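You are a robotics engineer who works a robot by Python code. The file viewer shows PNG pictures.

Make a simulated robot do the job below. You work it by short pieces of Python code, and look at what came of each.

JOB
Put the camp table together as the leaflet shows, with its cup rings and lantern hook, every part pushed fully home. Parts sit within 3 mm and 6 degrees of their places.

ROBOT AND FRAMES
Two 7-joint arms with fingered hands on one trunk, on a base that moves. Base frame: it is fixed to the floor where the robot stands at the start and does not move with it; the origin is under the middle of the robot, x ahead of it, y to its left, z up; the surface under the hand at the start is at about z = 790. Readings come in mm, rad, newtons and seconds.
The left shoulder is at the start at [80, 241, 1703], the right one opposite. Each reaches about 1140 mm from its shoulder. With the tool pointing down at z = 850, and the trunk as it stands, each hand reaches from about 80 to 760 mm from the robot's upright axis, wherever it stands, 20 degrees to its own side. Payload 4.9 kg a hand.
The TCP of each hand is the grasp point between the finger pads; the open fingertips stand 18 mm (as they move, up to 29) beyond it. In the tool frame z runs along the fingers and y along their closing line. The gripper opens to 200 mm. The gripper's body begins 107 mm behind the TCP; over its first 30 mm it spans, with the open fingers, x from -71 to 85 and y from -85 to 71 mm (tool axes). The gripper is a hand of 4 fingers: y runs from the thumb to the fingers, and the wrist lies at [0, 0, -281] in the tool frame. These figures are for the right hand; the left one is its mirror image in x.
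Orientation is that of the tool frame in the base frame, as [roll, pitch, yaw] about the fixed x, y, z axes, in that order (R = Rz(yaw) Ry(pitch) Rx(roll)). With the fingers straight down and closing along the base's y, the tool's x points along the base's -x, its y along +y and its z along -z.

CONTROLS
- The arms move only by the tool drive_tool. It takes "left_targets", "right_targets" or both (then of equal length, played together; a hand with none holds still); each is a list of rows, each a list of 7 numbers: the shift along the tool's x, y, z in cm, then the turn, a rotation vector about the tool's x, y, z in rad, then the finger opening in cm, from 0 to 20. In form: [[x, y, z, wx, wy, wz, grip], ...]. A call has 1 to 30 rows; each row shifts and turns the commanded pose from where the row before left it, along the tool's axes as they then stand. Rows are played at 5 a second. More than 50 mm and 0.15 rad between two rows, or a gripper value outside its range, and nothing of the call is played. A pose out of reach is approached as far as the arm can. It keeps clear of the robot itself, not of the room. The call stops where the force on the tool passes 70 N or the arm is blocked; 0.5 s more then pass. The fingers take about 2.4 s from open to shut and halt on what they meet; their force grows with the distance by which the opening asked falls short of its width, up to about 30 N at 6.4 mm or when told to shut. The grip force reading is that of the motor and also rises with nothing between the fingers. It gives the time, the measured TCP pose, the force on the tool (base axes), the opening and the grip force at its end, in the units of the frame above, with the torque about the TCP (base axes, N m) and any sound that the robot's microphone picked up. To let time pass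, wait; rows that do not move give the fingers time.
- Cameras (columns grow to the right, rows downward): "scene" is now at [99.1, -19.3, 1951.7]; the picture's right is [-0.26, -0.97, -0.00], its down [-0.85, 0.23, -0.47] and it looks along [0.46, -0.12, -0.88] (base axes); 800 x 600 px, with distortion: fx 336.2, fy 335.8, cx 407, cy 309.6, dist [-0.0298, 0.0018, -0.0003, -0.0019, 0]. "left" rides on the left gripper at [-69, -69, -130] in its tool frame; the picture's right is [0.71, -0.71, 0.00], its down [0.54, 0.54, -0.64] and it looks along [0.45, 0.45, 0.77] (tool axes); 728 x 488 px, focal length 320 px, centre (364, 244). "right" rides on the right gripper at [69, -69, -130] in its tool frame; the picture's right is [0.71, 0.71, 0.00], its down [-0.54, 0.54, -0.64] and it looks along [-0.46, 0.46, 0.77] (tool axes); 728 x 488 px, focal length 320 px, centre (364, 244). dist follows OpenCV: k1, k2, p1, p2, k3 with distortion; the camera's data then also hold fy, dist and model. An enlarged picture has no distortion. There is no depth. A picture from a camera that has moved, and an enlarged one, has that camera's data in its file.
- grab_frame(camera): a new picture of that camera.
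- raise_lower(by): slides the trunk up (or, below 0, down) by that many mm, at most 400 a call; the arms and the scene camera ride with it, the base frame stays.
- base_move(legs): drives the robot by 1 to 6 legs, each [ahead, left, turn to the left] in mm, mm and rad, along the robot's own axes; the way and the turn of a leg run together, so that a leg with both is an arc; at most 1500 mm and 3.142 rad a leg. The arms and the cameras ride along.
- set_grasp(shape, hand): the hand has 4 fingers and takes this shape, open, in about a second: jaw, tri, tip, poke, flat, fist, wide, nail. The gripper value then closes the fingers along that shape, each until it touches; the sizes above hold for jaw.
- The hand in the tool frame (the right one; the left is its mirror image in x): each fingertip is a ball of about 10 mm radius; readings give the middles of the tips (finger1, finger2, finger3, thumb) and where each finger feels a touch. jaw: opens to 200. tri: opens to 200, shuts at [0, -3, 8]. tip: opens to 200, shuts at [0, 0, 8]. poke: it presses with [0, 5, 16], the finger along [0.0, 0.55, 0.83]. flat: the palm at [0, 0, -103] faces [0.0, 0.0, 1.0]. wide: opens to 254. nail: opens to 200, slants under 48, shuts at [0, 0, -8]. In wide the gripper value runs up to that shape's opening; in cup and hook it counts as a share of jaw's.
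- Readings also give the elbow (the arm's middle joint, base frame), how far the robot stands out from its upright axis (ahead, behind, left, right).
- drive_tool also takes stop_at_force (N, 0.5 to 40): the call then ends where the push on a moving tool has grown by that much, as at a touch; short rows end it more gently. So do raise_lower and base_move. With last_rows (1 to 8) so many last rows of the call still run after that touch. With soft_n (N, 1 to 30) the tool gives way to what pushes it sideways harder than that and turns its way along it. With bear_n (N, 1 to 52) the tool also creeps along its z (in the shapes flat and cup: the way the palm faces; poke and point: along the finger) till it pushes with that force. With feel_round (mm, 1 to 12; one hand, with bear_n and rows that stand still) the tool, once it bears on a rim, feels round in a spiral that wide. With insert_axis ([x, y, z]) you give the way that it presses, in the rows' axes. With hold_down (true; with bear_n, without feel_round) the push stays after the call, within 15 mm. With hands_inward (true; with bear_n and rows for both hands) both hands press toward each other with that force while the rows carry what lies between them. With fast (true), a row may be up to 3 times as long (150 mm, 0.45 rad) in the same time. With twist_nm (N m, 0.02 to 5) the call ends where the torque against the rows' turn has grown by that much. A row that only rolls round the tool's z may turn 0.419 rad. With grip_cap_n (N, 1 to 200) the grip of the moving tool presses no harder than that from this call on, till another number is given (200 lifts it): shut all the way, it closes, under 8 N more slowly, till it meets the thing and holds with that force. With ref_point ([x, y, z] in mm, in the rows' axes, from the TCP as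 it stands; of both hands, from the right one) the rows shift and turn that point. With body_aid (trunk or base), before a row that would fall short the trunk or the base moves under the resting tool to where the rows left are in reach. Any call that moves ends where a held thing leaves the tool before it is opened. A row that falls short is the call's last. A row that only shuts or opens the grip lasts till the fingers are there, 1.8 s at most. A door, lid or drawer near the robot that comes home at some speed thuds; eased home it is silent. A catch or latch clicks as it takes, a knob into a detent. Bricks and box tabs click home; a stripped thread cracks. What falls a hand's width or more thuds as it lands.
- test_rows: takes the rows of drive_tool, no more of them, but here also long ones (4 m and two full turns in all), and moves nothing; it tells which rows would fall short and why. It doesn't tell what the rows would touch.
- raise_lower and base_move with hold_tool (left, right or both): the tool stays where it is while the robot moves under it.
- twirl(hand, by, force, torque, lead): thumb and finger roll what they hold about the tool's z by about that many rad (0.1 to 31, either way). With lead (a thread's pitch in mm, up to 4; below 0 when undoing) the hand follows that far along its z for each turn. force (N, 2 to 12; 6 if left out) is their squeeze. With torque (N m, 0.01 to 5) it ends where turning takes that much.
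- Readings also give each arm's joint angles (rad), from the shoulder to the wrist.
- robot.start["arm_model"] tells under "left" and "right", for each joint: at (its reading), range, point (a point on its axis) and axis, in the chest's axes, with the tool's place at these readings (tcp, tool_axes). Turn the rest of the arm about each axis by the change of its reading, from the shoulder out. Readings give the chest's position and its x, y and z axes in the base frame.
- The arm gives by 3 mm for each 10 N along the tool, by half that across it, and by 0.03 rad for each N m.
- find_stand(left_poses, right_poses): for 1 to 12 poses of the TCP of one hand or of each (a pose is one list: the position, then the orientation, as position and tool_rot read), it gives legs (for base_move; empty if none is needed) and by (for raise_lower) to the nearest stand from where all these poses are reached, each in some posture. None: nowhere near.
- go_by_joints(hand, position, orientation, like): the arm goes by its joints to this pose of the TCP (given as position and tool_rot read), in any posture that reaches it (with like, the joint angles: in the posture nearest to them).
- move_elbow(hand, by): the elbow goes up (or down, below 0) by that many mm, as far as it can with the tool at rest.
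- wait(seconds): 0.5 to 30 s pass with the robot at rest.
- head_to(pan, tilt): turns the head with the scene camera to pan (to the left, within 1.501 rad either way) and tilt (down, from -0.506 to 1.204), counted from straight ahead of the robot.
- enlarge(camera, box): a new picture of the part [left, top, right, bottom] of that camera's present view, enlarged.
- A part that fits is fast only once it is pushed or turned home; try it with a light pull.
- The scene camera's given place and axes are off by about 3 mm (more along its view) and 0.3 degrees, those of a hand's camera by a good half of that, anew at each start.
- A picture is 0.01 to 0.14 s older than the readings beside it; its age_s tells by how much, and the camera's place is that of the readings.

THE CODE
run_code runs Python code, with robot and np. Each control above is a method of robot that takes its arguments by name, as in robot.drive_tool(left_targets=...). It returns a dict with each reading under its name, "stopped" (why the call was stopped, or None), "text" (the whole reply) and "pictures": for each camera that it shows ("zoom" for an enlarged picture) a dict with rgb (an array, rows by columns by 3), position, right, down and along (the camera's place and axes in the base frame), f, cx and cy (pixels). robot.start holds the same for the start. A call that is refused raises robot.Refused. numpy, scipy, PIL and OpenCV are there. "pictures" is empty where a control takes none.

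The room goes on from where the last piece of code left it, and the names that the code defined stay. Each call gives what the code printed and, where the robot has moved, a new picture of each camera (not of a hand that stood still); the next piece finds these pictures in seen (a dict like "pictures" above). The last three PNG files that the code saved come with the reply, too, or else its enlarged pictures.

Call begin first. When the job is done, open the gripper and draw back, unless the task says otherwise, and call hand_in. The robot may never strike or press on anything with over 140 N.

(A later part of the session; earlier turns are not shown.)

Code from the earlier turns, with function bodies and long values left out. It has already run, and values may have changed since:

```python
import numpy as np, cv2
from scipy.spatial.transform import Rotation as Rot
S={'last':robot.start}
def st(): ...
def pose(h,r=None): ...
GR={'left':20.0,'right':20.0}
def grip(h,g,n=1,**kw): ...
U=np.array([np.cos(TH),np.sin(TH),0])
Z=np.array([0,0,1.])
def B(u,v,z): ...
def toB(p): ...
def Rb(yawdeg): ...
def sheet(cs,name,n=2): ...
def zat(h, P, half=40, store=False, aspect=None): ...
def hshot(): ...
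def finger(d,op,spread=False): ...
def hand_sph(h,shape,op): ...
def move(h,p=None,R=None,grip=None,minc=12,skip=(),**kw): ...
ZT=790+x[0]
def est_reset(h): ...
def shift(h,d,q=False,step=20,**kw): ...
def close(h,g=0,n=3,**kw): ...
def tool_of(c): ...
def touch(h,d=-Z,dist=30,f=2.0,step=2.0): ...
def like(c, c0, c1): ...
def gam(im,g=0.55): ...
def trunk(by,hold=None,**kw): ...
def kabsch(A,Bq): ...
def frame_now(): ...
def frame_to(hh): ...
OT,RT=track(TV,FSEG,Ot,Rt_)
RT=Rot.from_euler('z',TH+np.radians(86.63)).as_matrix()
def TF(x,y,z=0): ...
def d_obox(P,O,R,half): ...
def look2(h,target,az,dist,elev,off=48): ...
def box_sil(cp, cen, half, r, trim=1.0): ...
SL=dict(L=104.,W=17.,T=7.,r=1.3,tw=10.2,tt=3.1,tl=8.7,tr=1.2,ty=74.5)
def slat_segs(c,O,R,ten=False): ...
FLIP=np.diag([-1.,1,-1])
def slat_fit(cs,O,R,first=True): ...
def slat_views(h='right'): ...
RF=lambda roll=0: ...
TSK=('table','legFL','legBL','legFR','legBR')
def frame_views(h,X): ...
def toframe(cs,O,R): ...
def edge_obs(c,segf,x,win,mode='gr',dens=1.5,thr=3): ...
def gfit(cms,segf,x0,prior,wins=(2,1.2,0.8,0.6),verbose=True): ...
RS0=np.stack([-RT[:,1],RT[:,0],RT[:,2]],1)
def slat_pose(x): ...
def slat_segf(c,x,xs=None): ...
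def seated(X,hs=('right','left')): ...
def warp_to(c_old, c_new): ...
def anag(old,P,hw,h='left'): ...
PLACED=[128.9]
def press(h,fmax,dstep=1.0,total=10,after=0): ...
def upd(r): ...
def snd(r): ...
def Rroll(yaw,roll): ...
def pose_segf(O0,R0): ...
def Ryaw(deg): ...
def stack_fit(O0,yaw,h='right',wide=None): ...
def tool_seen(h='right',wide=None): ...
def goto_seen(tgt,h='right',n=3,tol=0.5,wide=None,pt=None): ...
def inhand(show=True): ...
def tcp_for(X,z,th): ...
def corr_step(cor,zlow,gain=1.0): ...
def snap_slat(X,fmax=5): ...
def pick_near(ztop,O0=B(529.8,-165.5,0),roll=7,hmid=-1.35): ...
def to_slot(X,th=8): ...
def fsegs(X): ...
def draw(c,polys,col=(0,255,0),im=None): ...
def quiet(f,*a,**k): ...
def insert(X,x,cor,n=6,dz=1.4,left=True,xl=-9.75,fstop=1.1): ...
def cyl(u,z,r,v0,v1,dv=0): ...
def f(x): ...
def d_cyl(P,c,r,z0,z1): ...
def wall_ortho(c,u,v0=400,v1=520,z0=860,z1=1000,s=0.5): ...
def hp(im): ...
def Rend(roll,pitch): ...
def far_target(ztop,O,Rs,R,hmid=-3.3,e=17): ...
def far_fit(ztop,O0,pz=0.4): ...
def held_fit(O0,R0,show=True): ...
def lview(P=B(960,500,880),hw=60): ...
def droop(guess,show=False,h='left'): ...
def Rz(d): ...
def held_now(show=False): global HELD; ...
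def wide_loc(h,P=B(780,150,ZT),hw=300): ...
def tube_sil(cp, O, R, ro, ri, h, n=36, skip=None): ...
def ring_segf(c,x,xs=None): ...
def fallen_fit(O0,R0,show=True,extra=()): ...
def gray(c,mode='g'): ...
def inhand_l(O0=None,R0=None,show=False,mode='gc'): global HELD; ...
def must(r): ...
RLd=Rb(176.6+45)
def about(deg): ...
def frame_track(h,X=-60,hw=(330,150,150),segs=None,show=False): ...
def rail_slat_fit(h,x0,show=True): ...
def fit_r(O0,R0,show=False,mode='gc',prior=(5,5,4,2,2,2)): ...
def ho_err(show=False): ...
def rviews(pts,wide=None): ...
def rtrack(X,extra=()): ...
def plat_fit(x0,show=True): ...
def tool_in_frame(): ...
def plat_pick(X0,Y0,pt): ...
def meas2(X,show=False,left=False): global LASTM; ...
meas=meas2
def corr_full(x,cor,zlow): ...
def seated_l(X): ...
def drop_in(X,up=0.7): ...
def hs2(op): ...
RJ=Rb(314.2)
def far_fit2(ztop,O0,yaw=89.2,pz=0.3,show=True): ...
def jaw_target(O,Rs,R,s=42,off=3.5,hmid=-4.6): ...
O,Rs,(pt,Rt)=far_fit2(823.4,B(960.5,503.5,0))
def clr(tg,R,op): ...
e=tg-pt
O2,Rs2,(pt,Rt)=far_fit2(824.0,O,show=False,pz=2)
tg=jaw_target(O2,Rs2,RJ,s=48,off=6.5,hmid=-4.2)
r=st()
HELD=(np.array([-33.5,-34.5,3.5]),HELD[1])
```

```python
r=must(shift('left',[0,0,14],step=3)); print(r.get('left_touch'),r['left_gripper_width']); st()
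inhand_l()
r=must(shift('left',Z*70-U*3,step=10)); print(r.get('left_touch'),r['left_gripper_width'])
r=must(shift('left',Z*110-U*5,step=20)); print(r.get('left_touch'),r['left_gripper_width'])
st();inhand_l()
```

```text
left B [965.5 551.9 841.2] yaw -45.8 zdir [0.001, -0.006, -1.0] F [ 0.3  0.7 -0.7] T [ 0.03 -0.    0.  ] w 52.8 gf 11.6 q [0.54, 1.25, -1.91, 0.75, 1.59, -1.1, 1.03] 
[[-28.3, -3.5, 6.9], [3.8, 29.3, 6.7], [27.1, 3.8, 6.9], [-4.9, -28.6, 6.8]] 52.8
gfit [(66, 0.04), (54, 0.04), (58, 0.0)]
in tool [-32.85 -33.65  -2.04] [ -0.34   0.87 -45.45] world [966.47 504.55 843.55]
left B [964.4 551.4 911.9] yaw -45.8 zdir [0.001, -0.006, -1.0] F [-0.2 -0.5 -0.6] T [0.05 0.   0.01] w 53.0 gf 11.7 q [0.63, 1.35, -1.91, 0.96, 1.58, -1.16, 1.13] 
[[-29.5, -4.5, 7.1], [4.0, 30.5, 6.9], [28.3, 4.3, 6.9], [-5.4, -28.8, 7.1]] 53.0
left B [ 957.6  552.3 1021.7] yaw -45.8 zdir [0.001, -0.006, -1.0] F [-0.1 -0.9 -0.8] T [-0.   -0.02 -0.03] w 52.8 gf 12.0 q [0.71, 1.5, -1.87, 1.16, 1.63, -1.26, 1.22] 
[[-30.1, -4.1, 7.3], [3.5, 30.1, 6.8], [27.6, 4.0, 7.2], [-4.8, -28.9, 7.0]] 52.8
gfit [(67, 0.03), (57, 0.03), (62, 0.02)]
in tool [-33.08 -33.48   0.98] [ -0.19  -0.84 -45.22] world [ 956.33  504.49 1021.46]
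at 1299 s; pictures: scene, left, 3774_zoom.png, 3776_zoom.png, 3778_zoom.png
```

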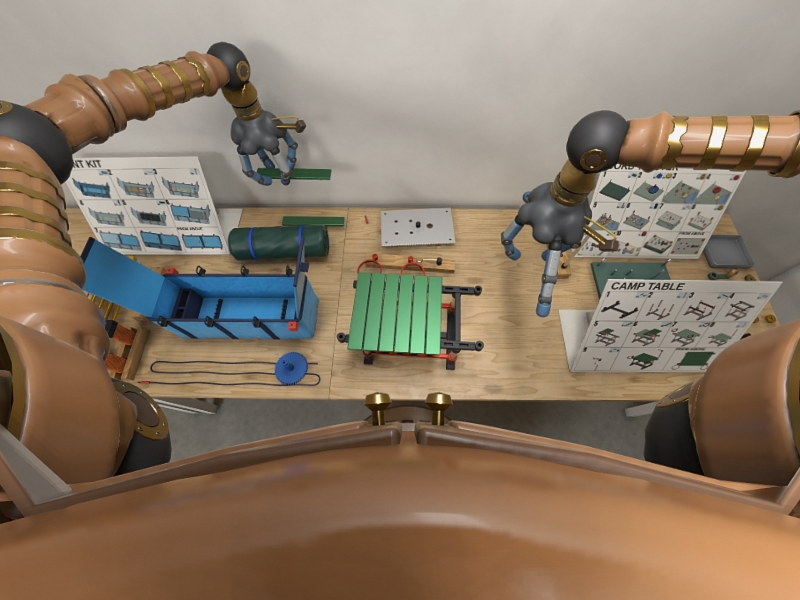

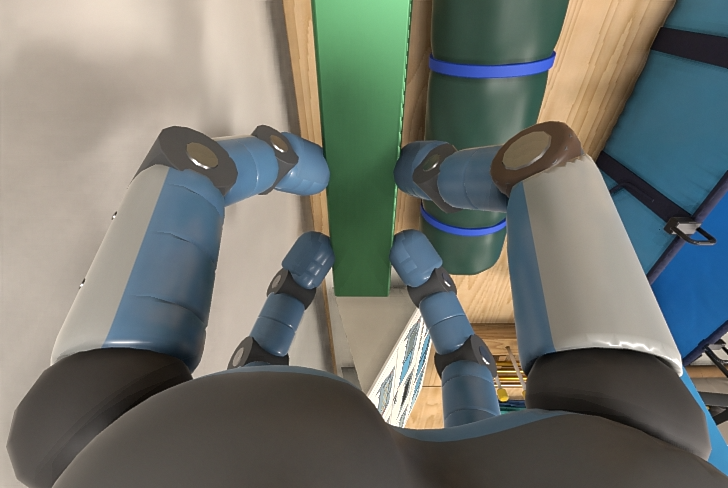

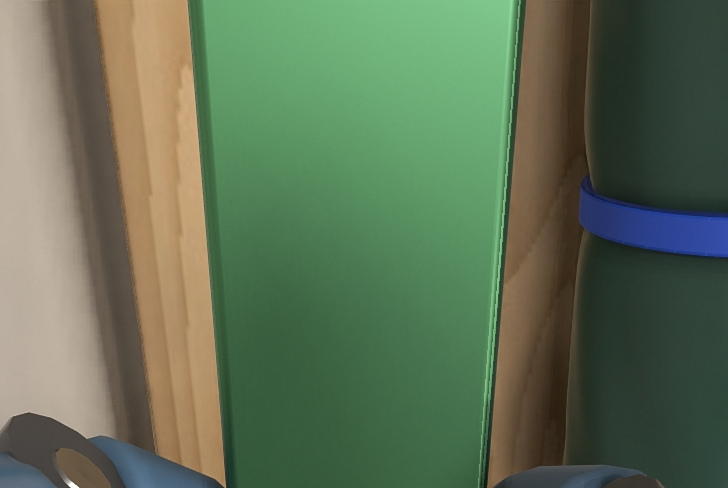

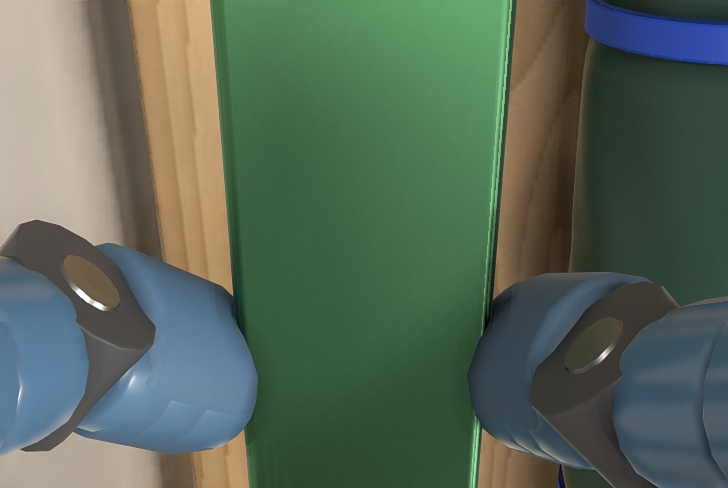

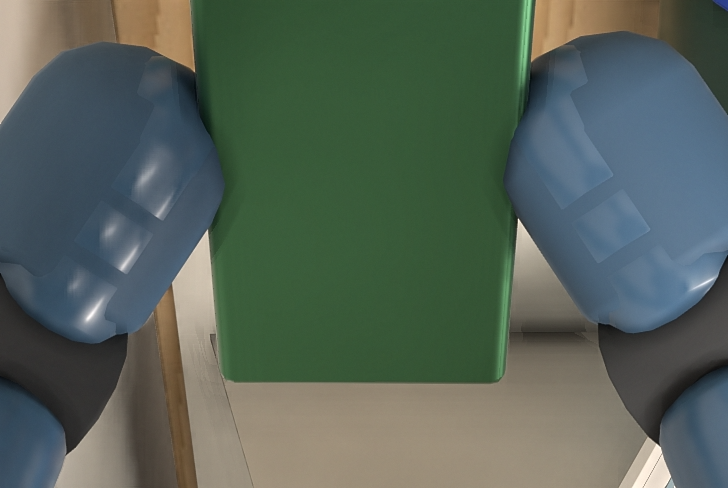

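```python
r=must(move('left',B(900,380,1080),step=25,minc=8)); print(r.get('left_touch'))
trunk(72,'both'); est_reset('left'); est_reset('right')
r=must(move('left',B(760,250,1080),Rb(270),step=25,astep=0.08)); print(r.get('left_touch'))
XP=12
r=must(move('left',TF(XP,-46,75),RLd,step=20,astep=0.08,skip=TSK)); print(r.get('left_touch'))
p,R=pose('left'); print(RT.T@(p+R@HELD[0]-OT))
r=must(shift('left',[0,0,-38],step=10)); st()
r=touch('left',dist=16,f=1.0,step=1.5); print('at',RT.T@(pose('left')[0]-OT),r['stopped'],r.get('left_touch'))
```

```text
left B [ 900.9  379.2 1084. ] yaw -45.8 zdir [0.002, -0.005, -1.0] F [0.1 0.  0. ] T [-0.   -0.02  0.03] w 52.8 gf 11.7 q [0.62, 1.61, -1.84, 1.49, 1.63, -1.3, 1.62] 
[[-29.0, -3.5, 6.8], [4.2, 29.3, 6.3], [27.6, 3.3, 6.5], [-4.4, -29.5, 6.9]]
trunk [184.7, 137.9, 1535.9] None
left B [ 901.   379.3 1083.7] yaw -45.8 zdir [0.001, -0.006, -1.0] F [-1.3  0.5  0.4] T [ 0.01 -0.01  0.01] w 52.8 gf 11.8 q [0.59, 1.53, -1.91, 1.44, 1.57, -1.22, 1.61] 
right B [ 640.6  -86.8 1099.1] yaw -2.8 zdir [-0.011, 0.001, -1.0] F [-0.2  0.7  1. ] T [-0.02 -0.01 -0.01] w 45.6 gf 0.1 q [1.08, 1.61, -2.0, 2.25, 1.32, -1.22, -0.31] 
left B [ 761.3  250.3 1078.9] yaw -89.7 zdir [0.002, 0.007, -1.0] F [-0.2 -1.1 -0.6] T [ 0.   -0.01  0.  ] w 52.8 gf 12.2 q [0.51, 1.56, -1.95, 1.83, 1.45, -1.21, 1.33] 
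[[-29.8, -3.9, 7.5], [4.7, 30.2, 6.7], [27.2, 4.2, 7.4], [-5.3, -29.2, 6.8]]
left B [ 609.4  183.2 1021.8] yaw -138.2 zdir [0.0, 0.003, -1.0] F [ 0.3  0.2 -1.1] T [0.05 0.   0.01] w 52.8 gf 11.8 q [0.37, 1.5, -2.11, 2.06, 1.23, -1.14, 0.94] 
[[-30.3, -3.7, 6.6], [4.2, 29.5, 7.0], [27.3, 3.2, 7.3], [-5.2, -29.3, 7.4]]
[13.07  0.64 73.65]
left B [608.8 183.  983.5] yaw -138.4 zdir [0.001, -0.001, -1.0] F [0.2 0.4 0. ] T [-0.   -0.03  0.03] w 52.8 gf 12.1 q [0.35, 1.46, -2.15, 2.01, 1.18, -1.11, 0.94] 
left B [610.4 183.5 975. ] yaw -138.4 zdir [-0.001, -0.002, -1.0] F [0.5 0.1 1.2] T [-0.    0.09  0.  ] w 52.5 gf 12.2 q [0.35, 1.45, -2.16, 2.0, 1.18, -1.1, 0.93] STOP:stopped in row 8 (left hand): the force on the tool changed by as much as was asked; the commanded pose now lies on the row's line, as far along as the tool got
at [ 13.33 -47.43  27.84] stopped in row 8 (left hand): the force on the tool changed by as much as was asked; the commanded pose now lies on the row's line, as far along as the tool got [[-29.7, -4.5, 6.9], [3.6, 30.0, 7.5], [27.5, 4.2, 7.0], [-4.9, -28.5, 7.1]]
at 1313 s; pictures: scene, left
```

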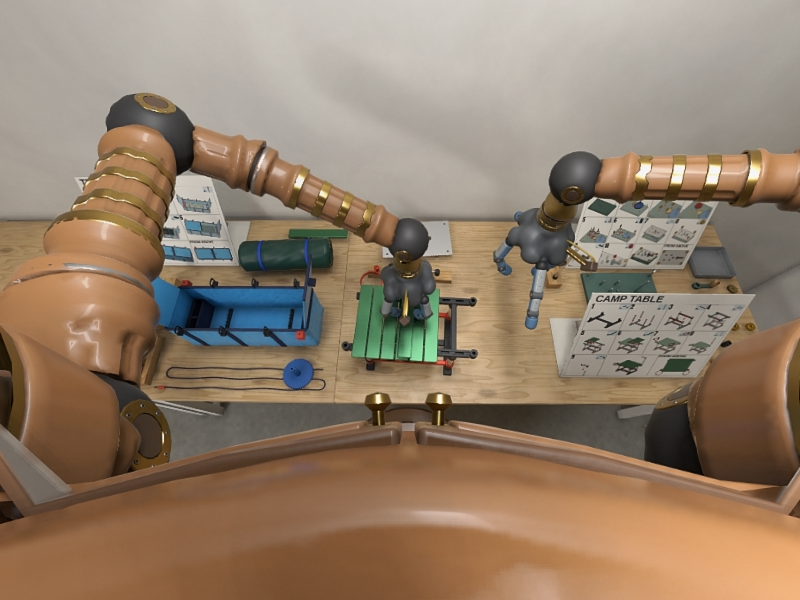

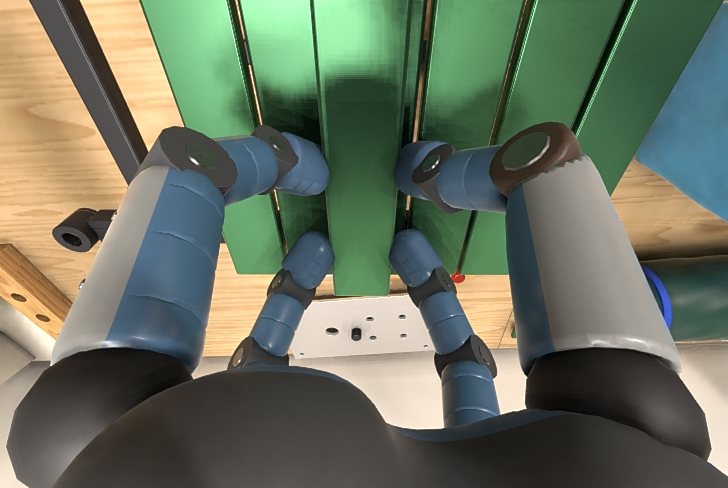

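```python
close('left',6.6,3); st()
must(shift('left',[0,0,70],step=12))
move('left',B(600,330,1200),Rb(200),grip=14,skip=TSK)
move('left',B(600,450,1220),Rb(200))
move('right',TF(12,0,130),RF(5),skip=TSK)
move('right',TF(12,0,56),RF(5),skip=TSK,step=20)
st()
xs,(pt,Rt)=plat_fit([12,-2,23.8,0,0,0])
```

```text
left B [610.4 183.4 975.2] yaw -138.4 zdir [0.001, -0.001, -1.0] F [-0.6 -0.8  1.7] T [0.02 0.01 0.  ] w 65.8 gf 0.1 q [0.35, 1.45, -2.16, 2.0, 1.17, -1.1, 0.93] 
   tips [[-42.9, -0.6, 8.2], [-0.1, 43.2, 8.6], [43.0, -0.2, 7.7], [0.1, -42.8, 8.5]]
left B [ 610.2  183.6 1045.4] yaw -138.4 zdir [0.002, -0.003, -1.0] F [-0.6 -0.1  1.2] T [ 0.01 -0.02  0.04] w 65.7 gf 0.2 q [0.39, 1.55, -2.06, 2.1, 1.28, -1.16, 0.94] 
left B [ 597.6  331.  1200.3] yaw -160.1 zdir [0.003, 0.003, -1.0] F [ 0.1 -0.2  0. ] T [0.03 0.01 0.  ] w 139.4 gf 0.0 q [0.78, 1.86, -1.89, 2.39, 1.54, -1.14, 0.34] 
left B [ 600.3  448.4 1220. ] yaw -160.1 zdir [0.001, 0.002, -1.0] F [-0.3 -0.8 -0.2] T [-0.02  0.    0.04] w 139.4 gf 0.0 q [1.13, 1.88, -1.83, 2.42, 1.58, -1.18, 0.02] 
right B [ 562.7  186.  1078.5] yaw -3.3 zdir [0.005, 0.083, -0.997] F [-0.1 -0.   0.4] T [0.05 0.02 0.02] w 45.6 gf 0.1 q [0.53, 1.37, -1.94, 2.26, 1.15, -1.35, 0.3] 
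right B [ 562.3  184.7 1004.5] yaw -3.5 zdir [0.009, 0.088, -0.996] F [-0.3 -0.3 -0.7] T [ 0.06 -0.03  0.02] w 45.6 gf 0.1 q [0.53, 1.28, -2.06, 2.18, 1.01, -1.27, 0.28] 
loc n 92 corr [-0.65  0.76  0.32 -1.11  0.2  -0.36] med 0.13
track shift [ 0.32 -0.31  0.36] rot mrad [ 0.61 -0.14  2.61] n 165 med 0.2
gfit [(65, 0.04), (75, 0.18), (130, 0.09), (133, 0.05), (77, 0.09), (72, 0.06)]
slat [11.69 -1.89 24.25 -0.34 -0.   -0.36]
at 1323 s; pictures: scene, right, left, s.png
```

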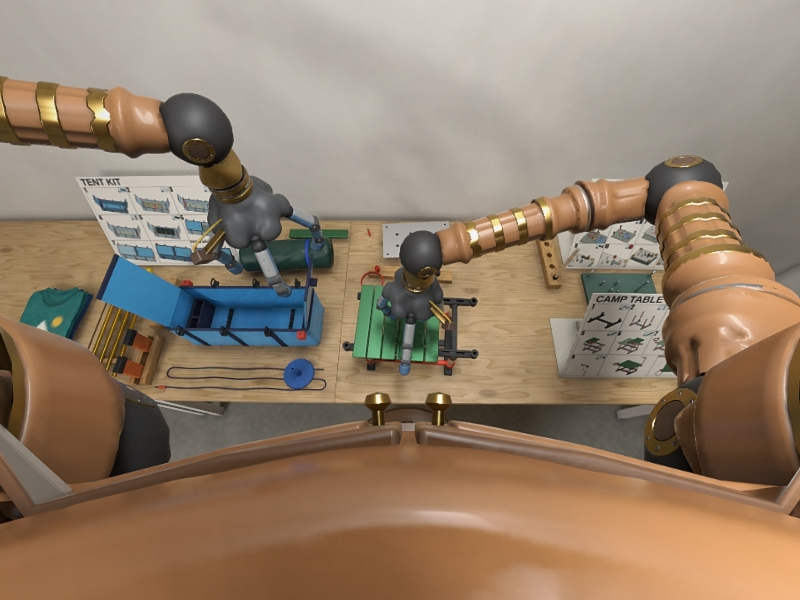

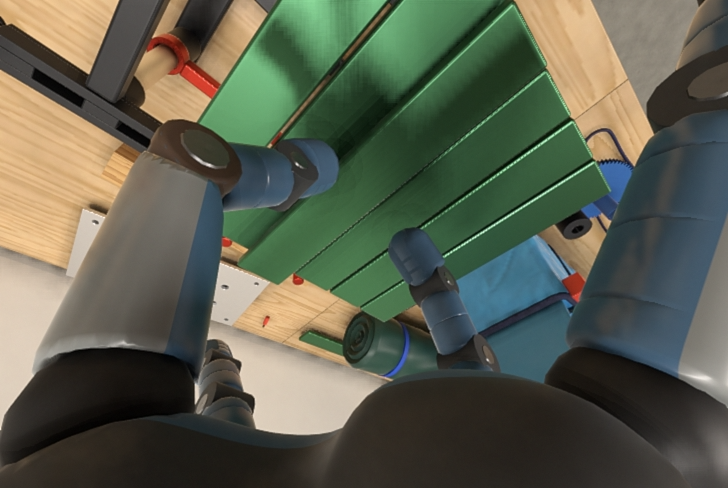

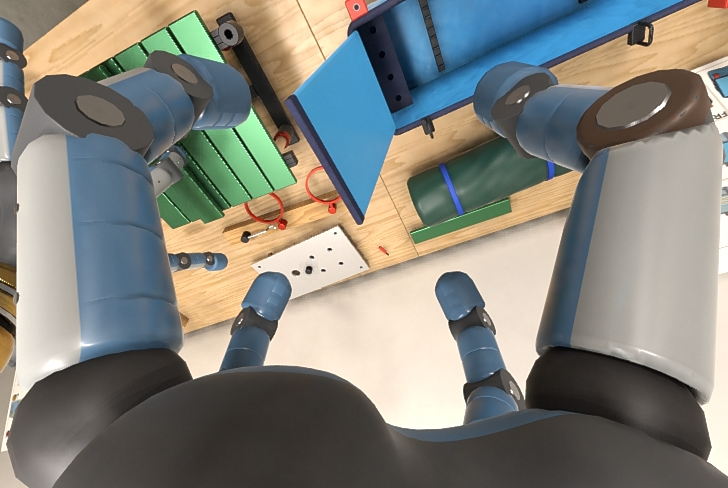

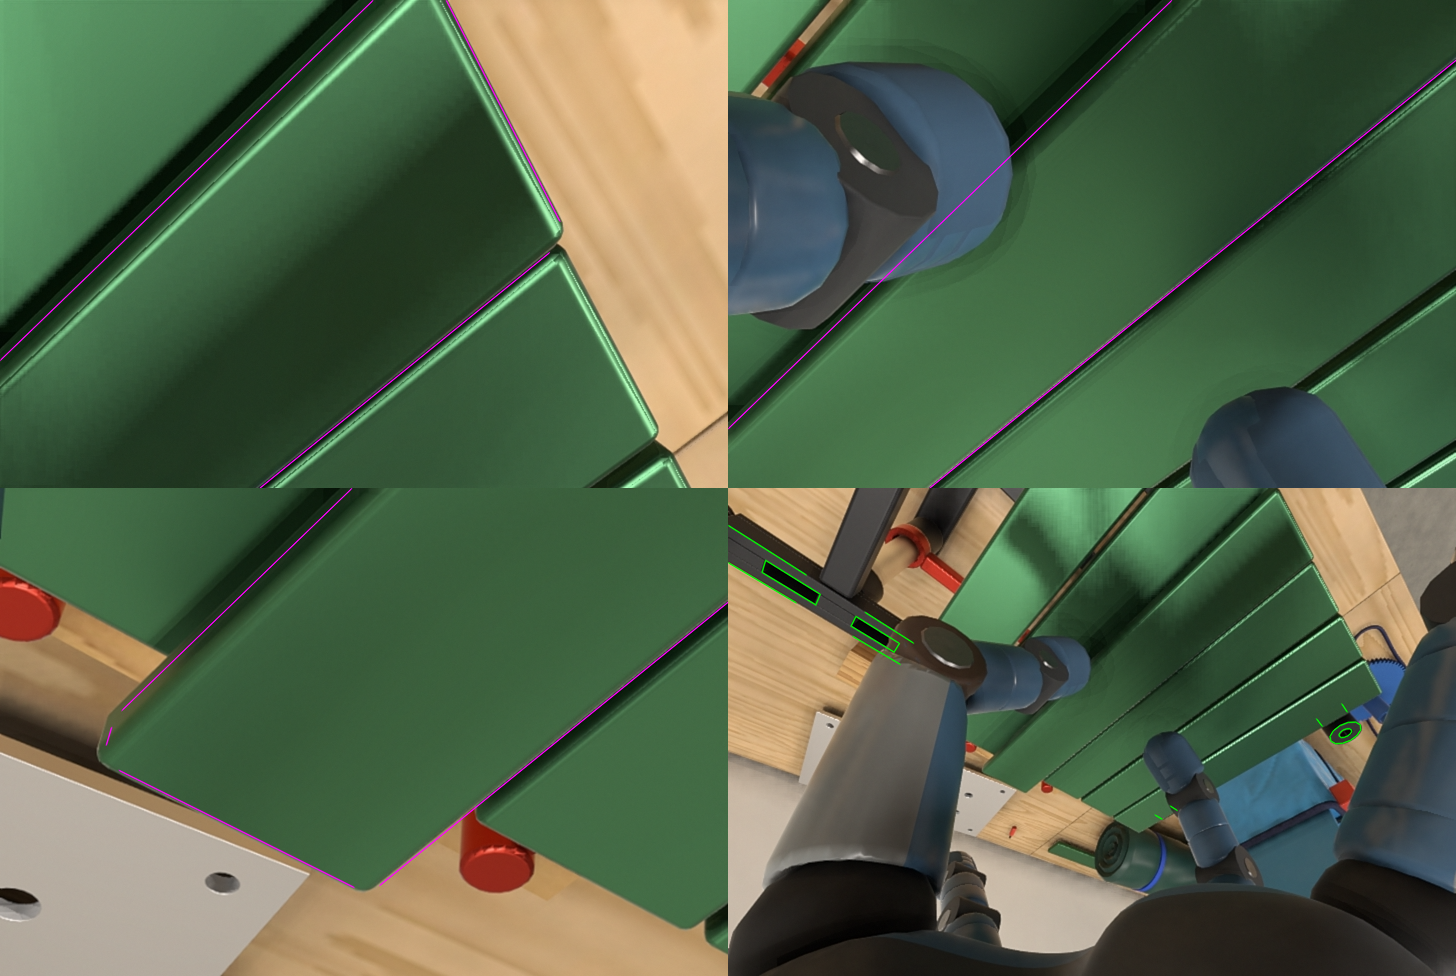

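```python
def plat_pick2(X0,Y0,roll,zm):
    Rg=RF(roll);tg=TF(X0,Y0,zm)-Rg@[0,0,8]
    move('right',tg+Z*9,Rg,skip=TSK,step=8,astep=0.02,q=True);st()
    for i in range(5):
        pt,Rt=tool_in_frame();e=tg-pt;print('  err',RT.T@e,np.degrees(RT.T@Rot.from_matrix(Rg@Rt.T).as_rotvec()))
        if np.linalg.norm(e)<0.7: break
        shift('right',e*(1 if i==0 else 0.8),step=4,q=True);st()
    close('right',2.0,3,grip_cap_n=6);st()
    must(shift('right',[0,0,16],step=4,q=True));r=st();print(r.get('right_touch'),r['right_gripper_width'])
    return r
r=plat_pick2(10.9,-2.9,3,23.5)
```

```text
err [ 0.73  0.45 -9.75] [0.08 0.3  0.26]
  err [-0.97 -0.76  0.13] [0.09 0.17 0.27]
  err [ 0.75 -0.35  0.79] [0.08 0.28 0.2 ]
  err [0.71 0.76 0.65] [0.12 0.24 0.16]
  err [-0.72 -0.27 -0.77] [0.05 0.19 0.26]
right B [565.  184.4 978.1] yaw -3.4 zdir [0.004, 0.057, -0.998] F [-0.8 -0.6 -0.1] T [0.   0.   0.01] w 31.0 gf 5.7 q [0.51, 1.26, -2.08, 2.12, 1.0, -1.28, 0.26] 
   tips [[124.7, -0.1, 1.7], [-0.6, 25.5, 8.7], [-128.7, 0.5, 1.5], [0.1, -24.6, 8.4]]
[None, [-0.3, 18.5, 8.5], None, [-0.4, -17.5, 8.0]] 31.0
at 1333 s; pictures: scene, right, 3886_zoom.png, 3888_zoom.png, 3890_zoom.png
```

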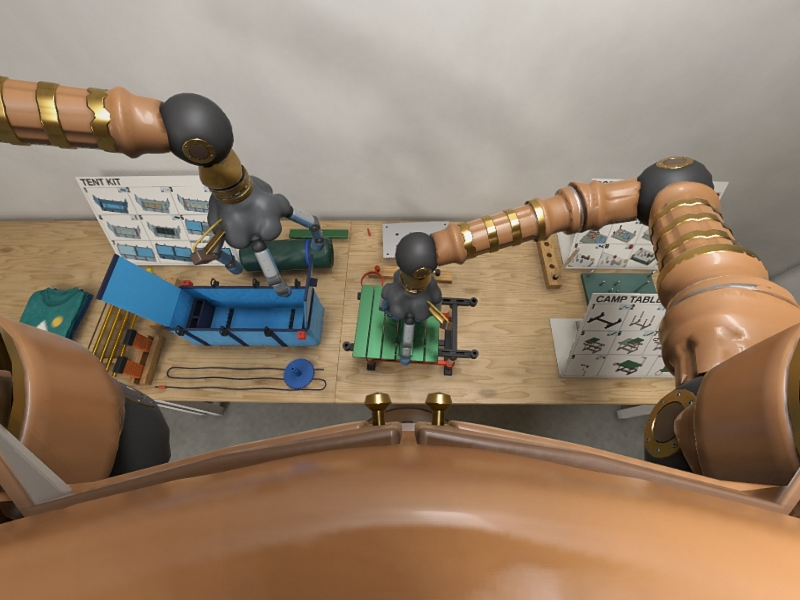

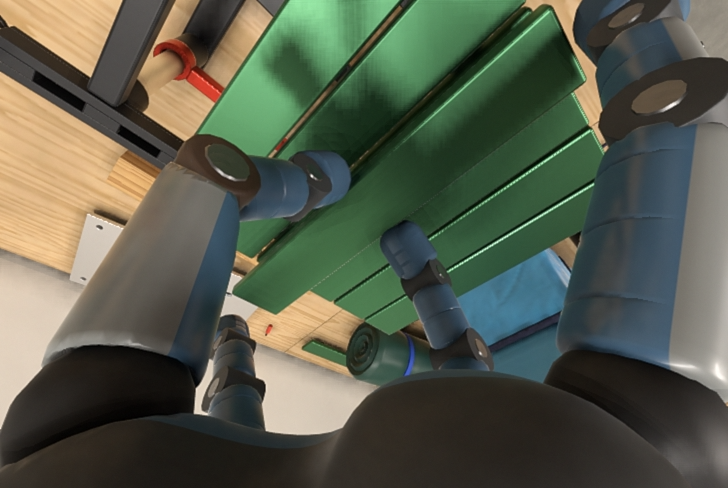

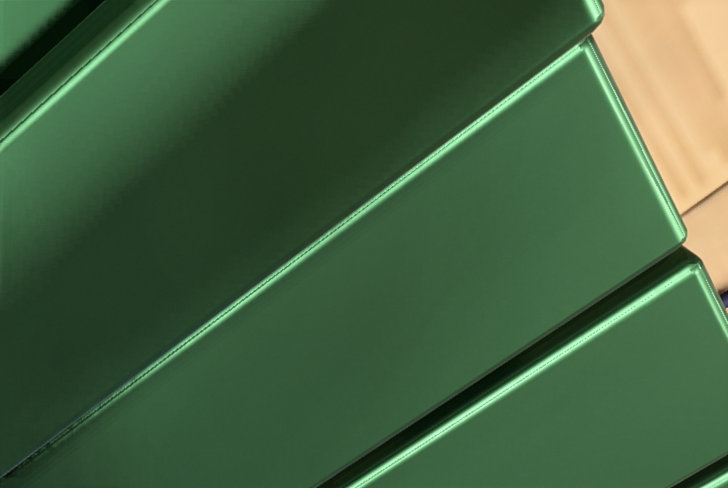

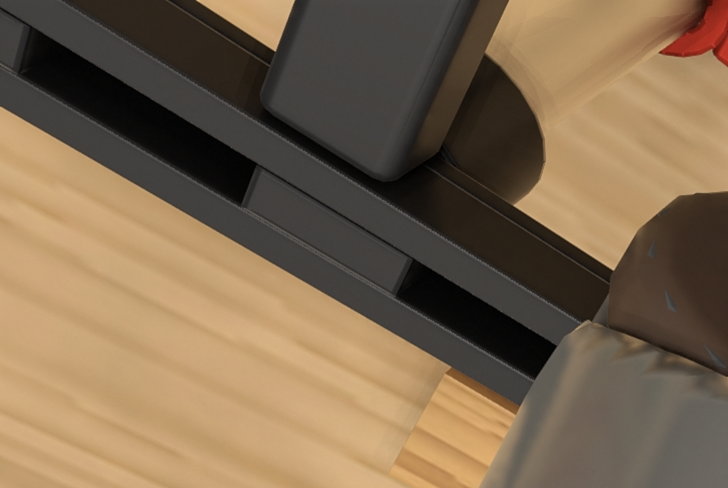

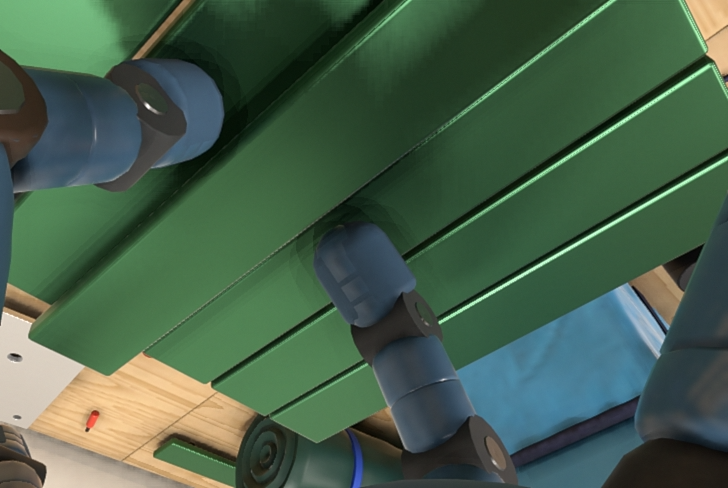

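```python
X=-91.9
INH=[0,0,7.4,-3]
p,R=tcp_for(X,40,7.5); must(move('right',p,R,skip=TSK,step=15,astep=0.05))
p,R=tcp_for(X,24,7.5); must(move('right',p,R,skip=TSK,step=6))
move('left',B(575,320,1170),Rb(135),grip=14)
st();st()
x,cor=meas(X,True,True)
```

```text
right B [557.7  76.1 995.1] yaw -3.4 zdir [0.01, 0.18, -0.984] F [-1.   0.3 -0.6] T [-0.01 -0.    0.01] w 31.0 gf 6.0 q [0.86, 1.36, -2.21, 2.29, 0.95, -1.08, 0.1] 
right B [556.7  77.3 978.1] yaw -3.4 zdir [0.009, 0.178, -0.984] F [-0.4  0.7 -0.8] T [-0.01  0.03 -0.02] w 31.0 gf 5.9 q [0.85, 1.34, -2.23, 2.26, 0.92, -1.08, 0.1] 
left B [ 573.8  320.3 1170.1] yaw 134.6 zdir [-0.003, 0.005, -1.0] F [-0.2 -0.6  0.2] T [-0.01  0.01  0.04] w 139.4 gf 0.0 q [0.75, 1.78, -1.94, 2.42, 1.43, -1.18, -0.71] 
loc n 523 corr [0.59 0.8  0.17 0.02 2.6  2.4 ] med 0.14
track shift [ 0.35 -1.03  0.41] rot mrad [-0.46  0.06 -3.84] n 135 med 0.26
gfit [(56, 0.03), (133, 0.15), (95, 0.12)]
slat [-94.79  -0.39  26.33   0.19  -9.54   0.52] hand [-94.38  -0.98  25.07   0.11  -7.57   0.24]
loc n 487 corr [-0.58  0.4   1.72 -0.35 -0.48 -1.66] med 0.12
track shift [0.5  0.   0.77] rot mrad [-1.91 -0.73  2.62] n 143 med 0.14
gfit [(56, 0.15), (135, 0.18), (93, 0.16), (93, 0.07), (110, 0.06), (110, 0.04)]
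both [-94.28   0.05  25.61  -0.3   -8.09   0.26]
   front tenon corners [array([-10.48,  -0.08,   8.24]), array([ 9.52,  0.02, 11.08])]
   back tenon corners [array([-9.86, -0.07,  9.06]), array([10.14,  0.03, 11.9 ])]
at 1339 s; pictures: scene, right, left, m.png
```

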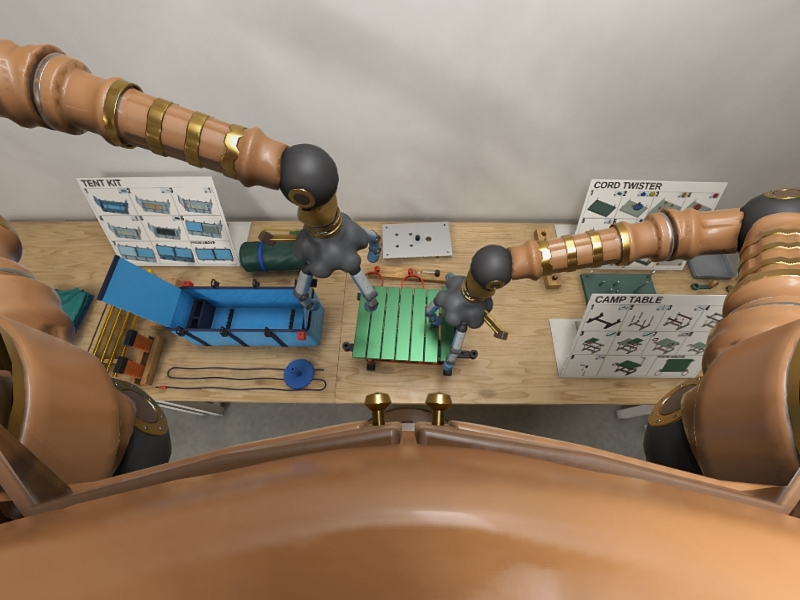

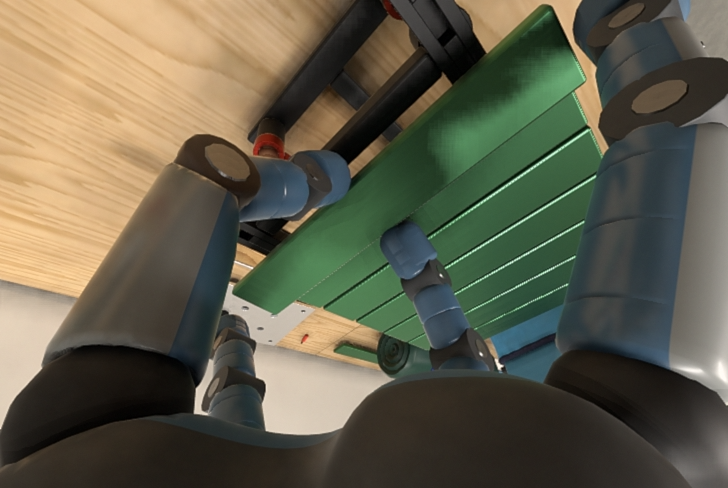

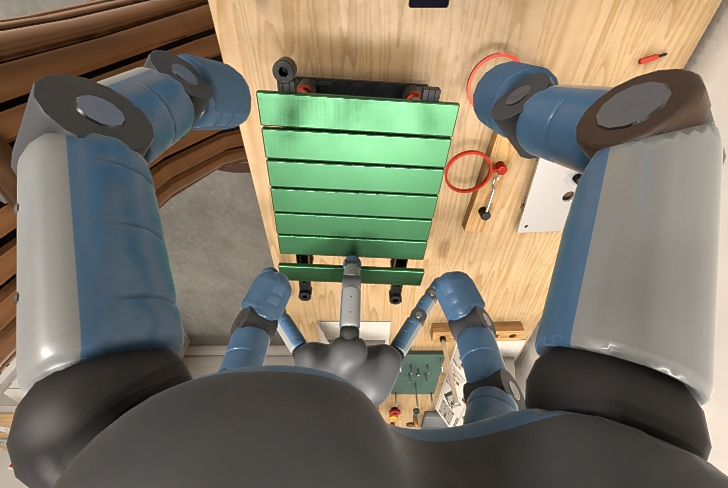

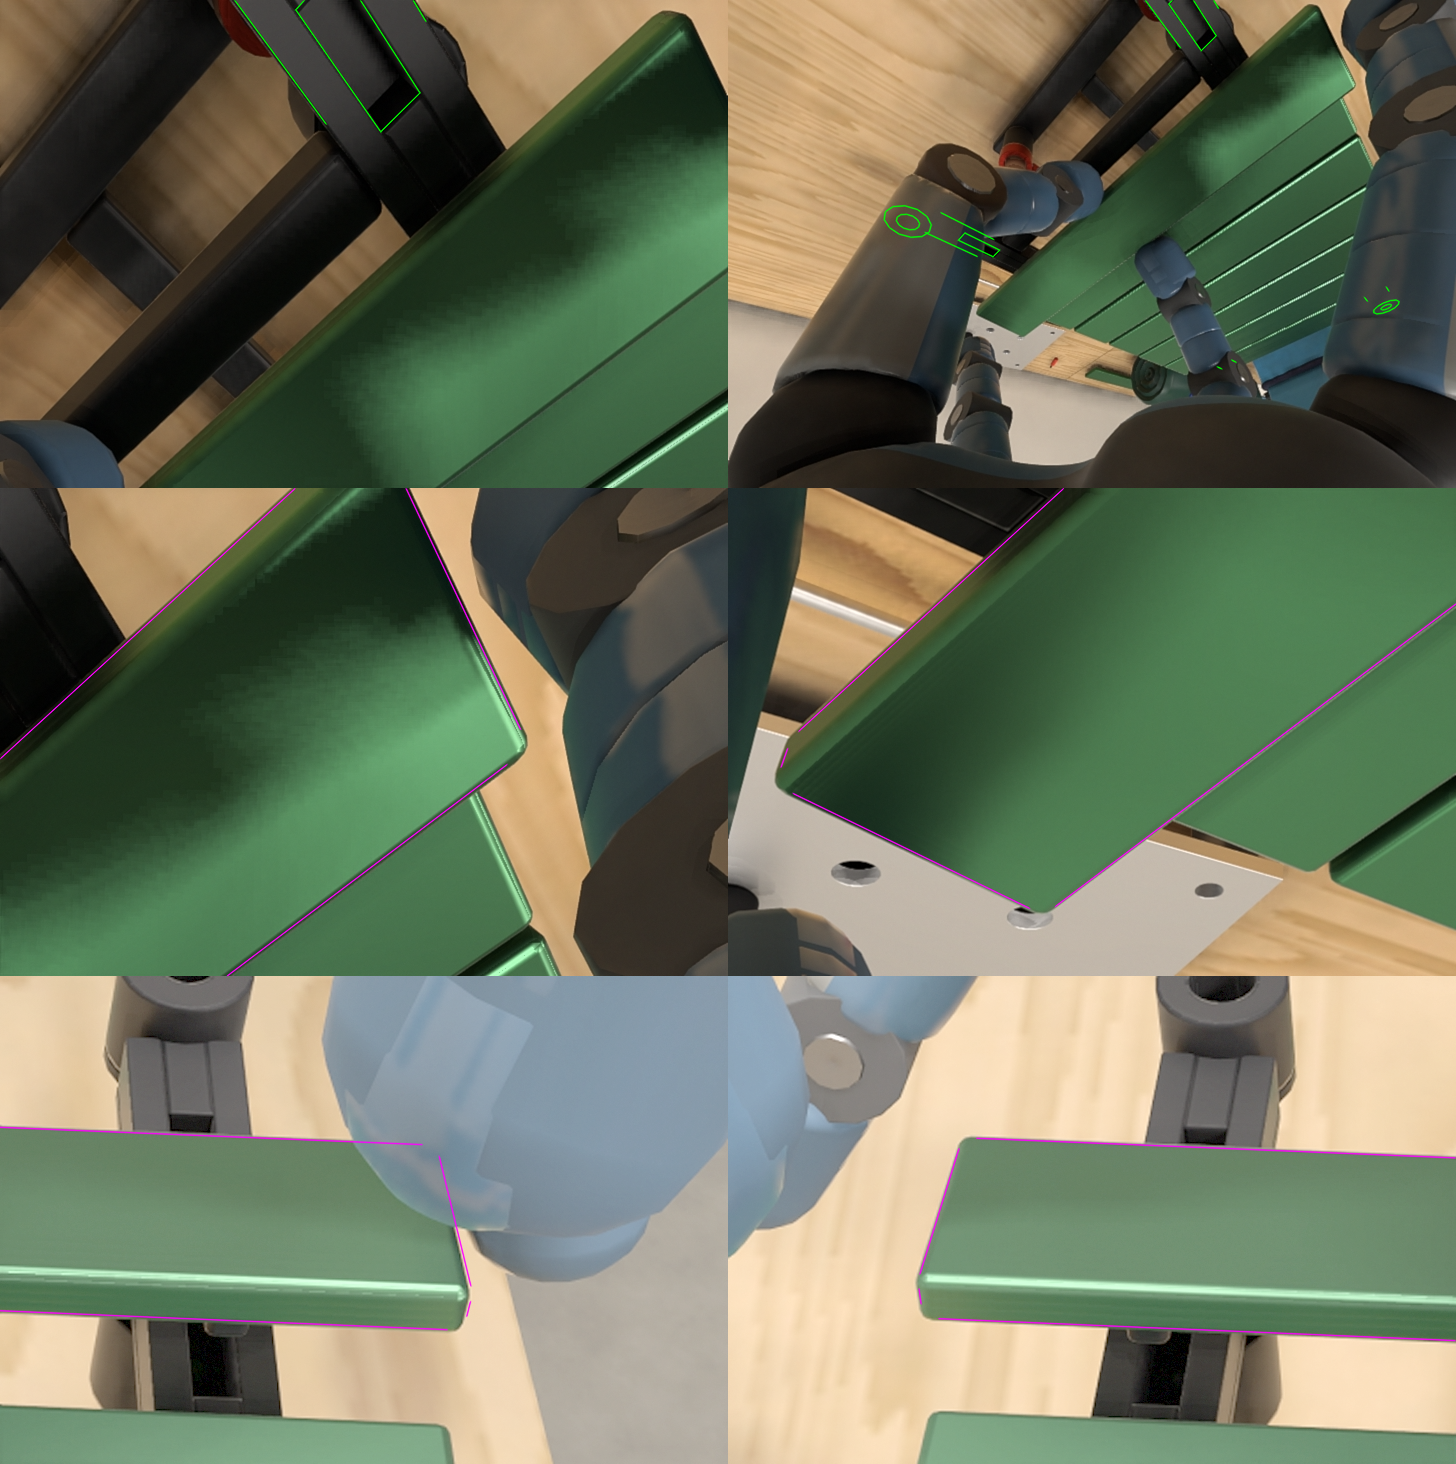

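```python
def hand_balls():
    out=[]
    for h in ('left','right'):
        p,R=pose(h);L=S['last'];sh=L[h+'_shape'];op=L[h+'_gripper_width']
        s=hand_sph(h,sh,op)
        if sh in('tip','nail') and abs(L[h+'_fingertips'][0][0])<135:
            s=np.vstack([s]+[finger(d,210) for d in ((1,0,0),(-1,0,0))])
        s=s[s[:,2]>-118]
        out.append(np.c_[p+s[:,:3]@R.T,s[:,3]+2])
    return np.vstack(out)
def hidden(cp,W,balls,boxes=()):
    d=W-cp;L=np.linalg.norm(d,axis=1);d=d/L[:,None]
    t=(balls[:,:3]-cp)@d.T
    dd=np.linalg.norm(balls[:,None,:3]-cp-t[:,:,None]*d[None],axis=2)
    h=((dd<balls[:,3:4])&(t>0)&(t<L[None])).any(0)
    for O_,R_,half in boxes:
        o=R_.T@(cp-O_);dl=d@R_
        with np.errstate(divide='ignore'):
            t1=(-half-o)/dl;t2=(half-o)/dl
        tn=np.minimum(t1,t2).max(1);tf=np.maximum(t1,t2).min(1)
        h|=(tn<tf)&(tn>0)&(tf<L-0.5)
    return h
def chop(segs,n=5):
    out=[]
    for a,b in segs:
        k=max(1,int(np.linalg.norm(b-a)/n))
        out+=[(a+(b-a)*i/k,a+(b-a)*(i+1)/k) for i in range(k)]
    return out
def slat_box(x,m=0):
    O_,R_=slat_pose(np.array(x,float));return (O_-R_[:,2]*SL['T']/2,R_,np.array([SL['L'],SL['W'],SL['T']/2])+m)
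def track2(cs,X=None,held=None,prior=(1.5,1.5,0.5,1.5,1.5,3),x0=(0.3,-0.2,0.7,0,0,1.5),wins=(2,1.3,0.9,0.6)):
    balls=hand_balls();cms=[]
    boxes=[slat_box([x_,0,7.9,0,0,0],1) for x_ in PLACED];hb=[slat_box(held,2.5)] if held is not None else []
    fs=chop(fsegs(PLACED[0]))
    for c in cs:
        W=np.array([OT+RT@(a+b)/2 for a,b in fs]);k=~hidden(c['p'],W,balls,boxes+hb)
        if k.any(): cms.append((dict(c,segs=np.array(fs)[k]),'g'))
        ss=[]
        for x_ in PLACED:
            for a,b in slat_segf(c,np.array([x_,0,7.9,0,0,0.])):
                a,b=RT.T@(a-OT),RT.T@(b-OT)
                if abs(a[0]-b[0])>20: ss.append((a+(b-a)*0.08,b-(b-a)*0.08))
        ss=chop(ss)
        if ss:
            W=np.array([OT+RT@(a+b)/2 for a,b in ss]);k=~hidden(c['p'],W,balls,hb)
            if k.any(): cms.append((dict(c,segs=np.array(ss)[k]),'gr'))
    def pf(x): return OT+B(*x[:3])-B(0,0,0),Rot.from_rotvec((B(*x[3:])-B(0,0,0))/1000).as_matrix()@RT
    def sf(c,x,xs=None):
        O_,R_=pf(x);return O_+c['segs']@R_.T
    x=gfit(cms,sf,np.array(x0,float),prior,wins=wins);print('track2',x)
    O_,R_=pf(x);global TRK;TRK=(cms,[sf(c,x) for c,m in cms])
    return O_,R_
def meas3(X,show=False,left=True,xg=None):
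    p,R_=pose('right')
    x0=np.r_[RT.T@(p+R_@INH[:3]-OT),0,-8,0] if xg is None else xg
    v=rviews([(TF(X-38,74.5,0),130),(TF(X+70,105,8),100),(TF(X+70,-105,8),60)]+[(p+R_@[x,0,6],hw) for x,hw in ((92,90),(0,110),(-75,60))])
    O,R=track2(v[:3]+v[-1:],held=x0);tr=TRK
    sv=toframe(v[3:6],O,R)
    pr,Rr=tool_of(sv[0]);cms=[(c,'gr') for c in sv];lvs=[]
    x0=np.r_[RT.T@(pr+Rr@INH[:3]-OT),np.degrees(RT.T@Rot.from_matrix(Rr@FLIP@Rot.from_rotvec(np.radians([INH[3],0,0])).as_matrix()@RS0.T).as_rotvec())]
    x=gfit(cms,slat_segf,x0,(2,2,1.5,2,1.0,2),wins=(2.5,1.8,1.2,0.8,0.6))
    print('slat',x,'hand',x0)
    c0,c1=wide_loc('left',B(560,60,ZT),200)
    lv=[like(zat('left',P,hw),c0,c1) for P,hw in ((TF(-110,85,0),45),(TF(-110,-85,0),45),(TF(165,74.5,7),40))]+[c1]
    Ol,Rl=track2(lv,held=x);tl=TRK
    lvs=toframe([like(zat('left',TF(X,y,x[2]),34),c0,c1) for y in (90,40,-85)],Ol,Rl)
    xl=gfit([(c,'gr') for c in lvs],slat_segf,x,(2,2,0.3,0.3,1,2),wins=(1.8,1.2,0.8,0.6));print('left',xl)
    x=gfit(cms+[(c,'gr') for c in lvs],slat_segf,x,(2,2,2,2,1.5,2),wins=(1.8,1.2,0.8,0.6));print('both',x)
    Os,Rs=slat_pose(x);tb=-15.7;cor=[]
    for nm,sx in (('front',-74.5),('back',74.5)):
        cc=[(RT.T@(Os+Rs@[sx,sy,tb]-OT)-[X,-sx,0]).round(2) for sy in (-10.1,10.1)];cor.append(cc)
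        print('  ',nm,'tenon corners',cc)
    if show:
        def dr(t,i):
            c=t[0][i][0];return draw(c,[s for (cc,m),ss in zip(*t) if cc['rgb'] is c['rgb'] for s in ss])
        sheet([dr(tr,0),dr(tr,-1),dr(tl,0),dr(tl,2)]+[draw(c,[np.array(s) for s in slat_segf(c,x)],(255,0,255),im=gam(c['rgb']))[::-1,::-1] for c in lvs[::2]],'m.png')
    return x,np.array(cor)
x,cor=meas3(X,True)
```

```text
loc n 518 corr [0.81 0.83 0.4  0.45 1.93 2.01] med 0.13
gfit [(40, 0.23), (49, 0.07), (35, 0.26), (32, 0.46)]
track2 [ 0.06 -0.53  1.46 -0.14 -0.47 -0.37]
gfit [(56, 0.02), (132, 0.14), (94, 0.11)]
slat [-95.09  -0.4   25.16   0.19  -9.45   0.32] hand [-94.66  -0.99  23.88   0.11  -7.5    0.03]
loc n 499 corr [-0.76  0.5   1.9  -0.18 -0.16 -1.58] med 0.11
gfit [(72, 0.19), (14, 0.05), (77, 0.28), (15, 0.29), (54, 0.2), (3, 0.04), (156, 0.32), (162, 0.19)]
track2 [ 0.49 -0.    0.23 -1.28 -0.29  2.38]
gfit [(91, 0.04), (108, 0.04), (111, 0.04)]
left [-95.17  -0.44  25.28   0.07  -7.83  -0.17]
gfit [(57, 0.1), (137, 0.23), (77, 0.15), (92, 0.07), (109, 0.04), (111, 0.05)]
both [-95.13  -0.27  25.33  -0.18  -7.91   0.12]
   front tenon corners [array([-11.21,  -0.34,   8.14]), array([ 8.8 , -0.3 , 10.92])]
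   back tenon corners [array([-10.94,  -0.34,   8.64]), array([ 9.07, -0.3 , 11.42])]
at 1339 s; pictures: m.png
```

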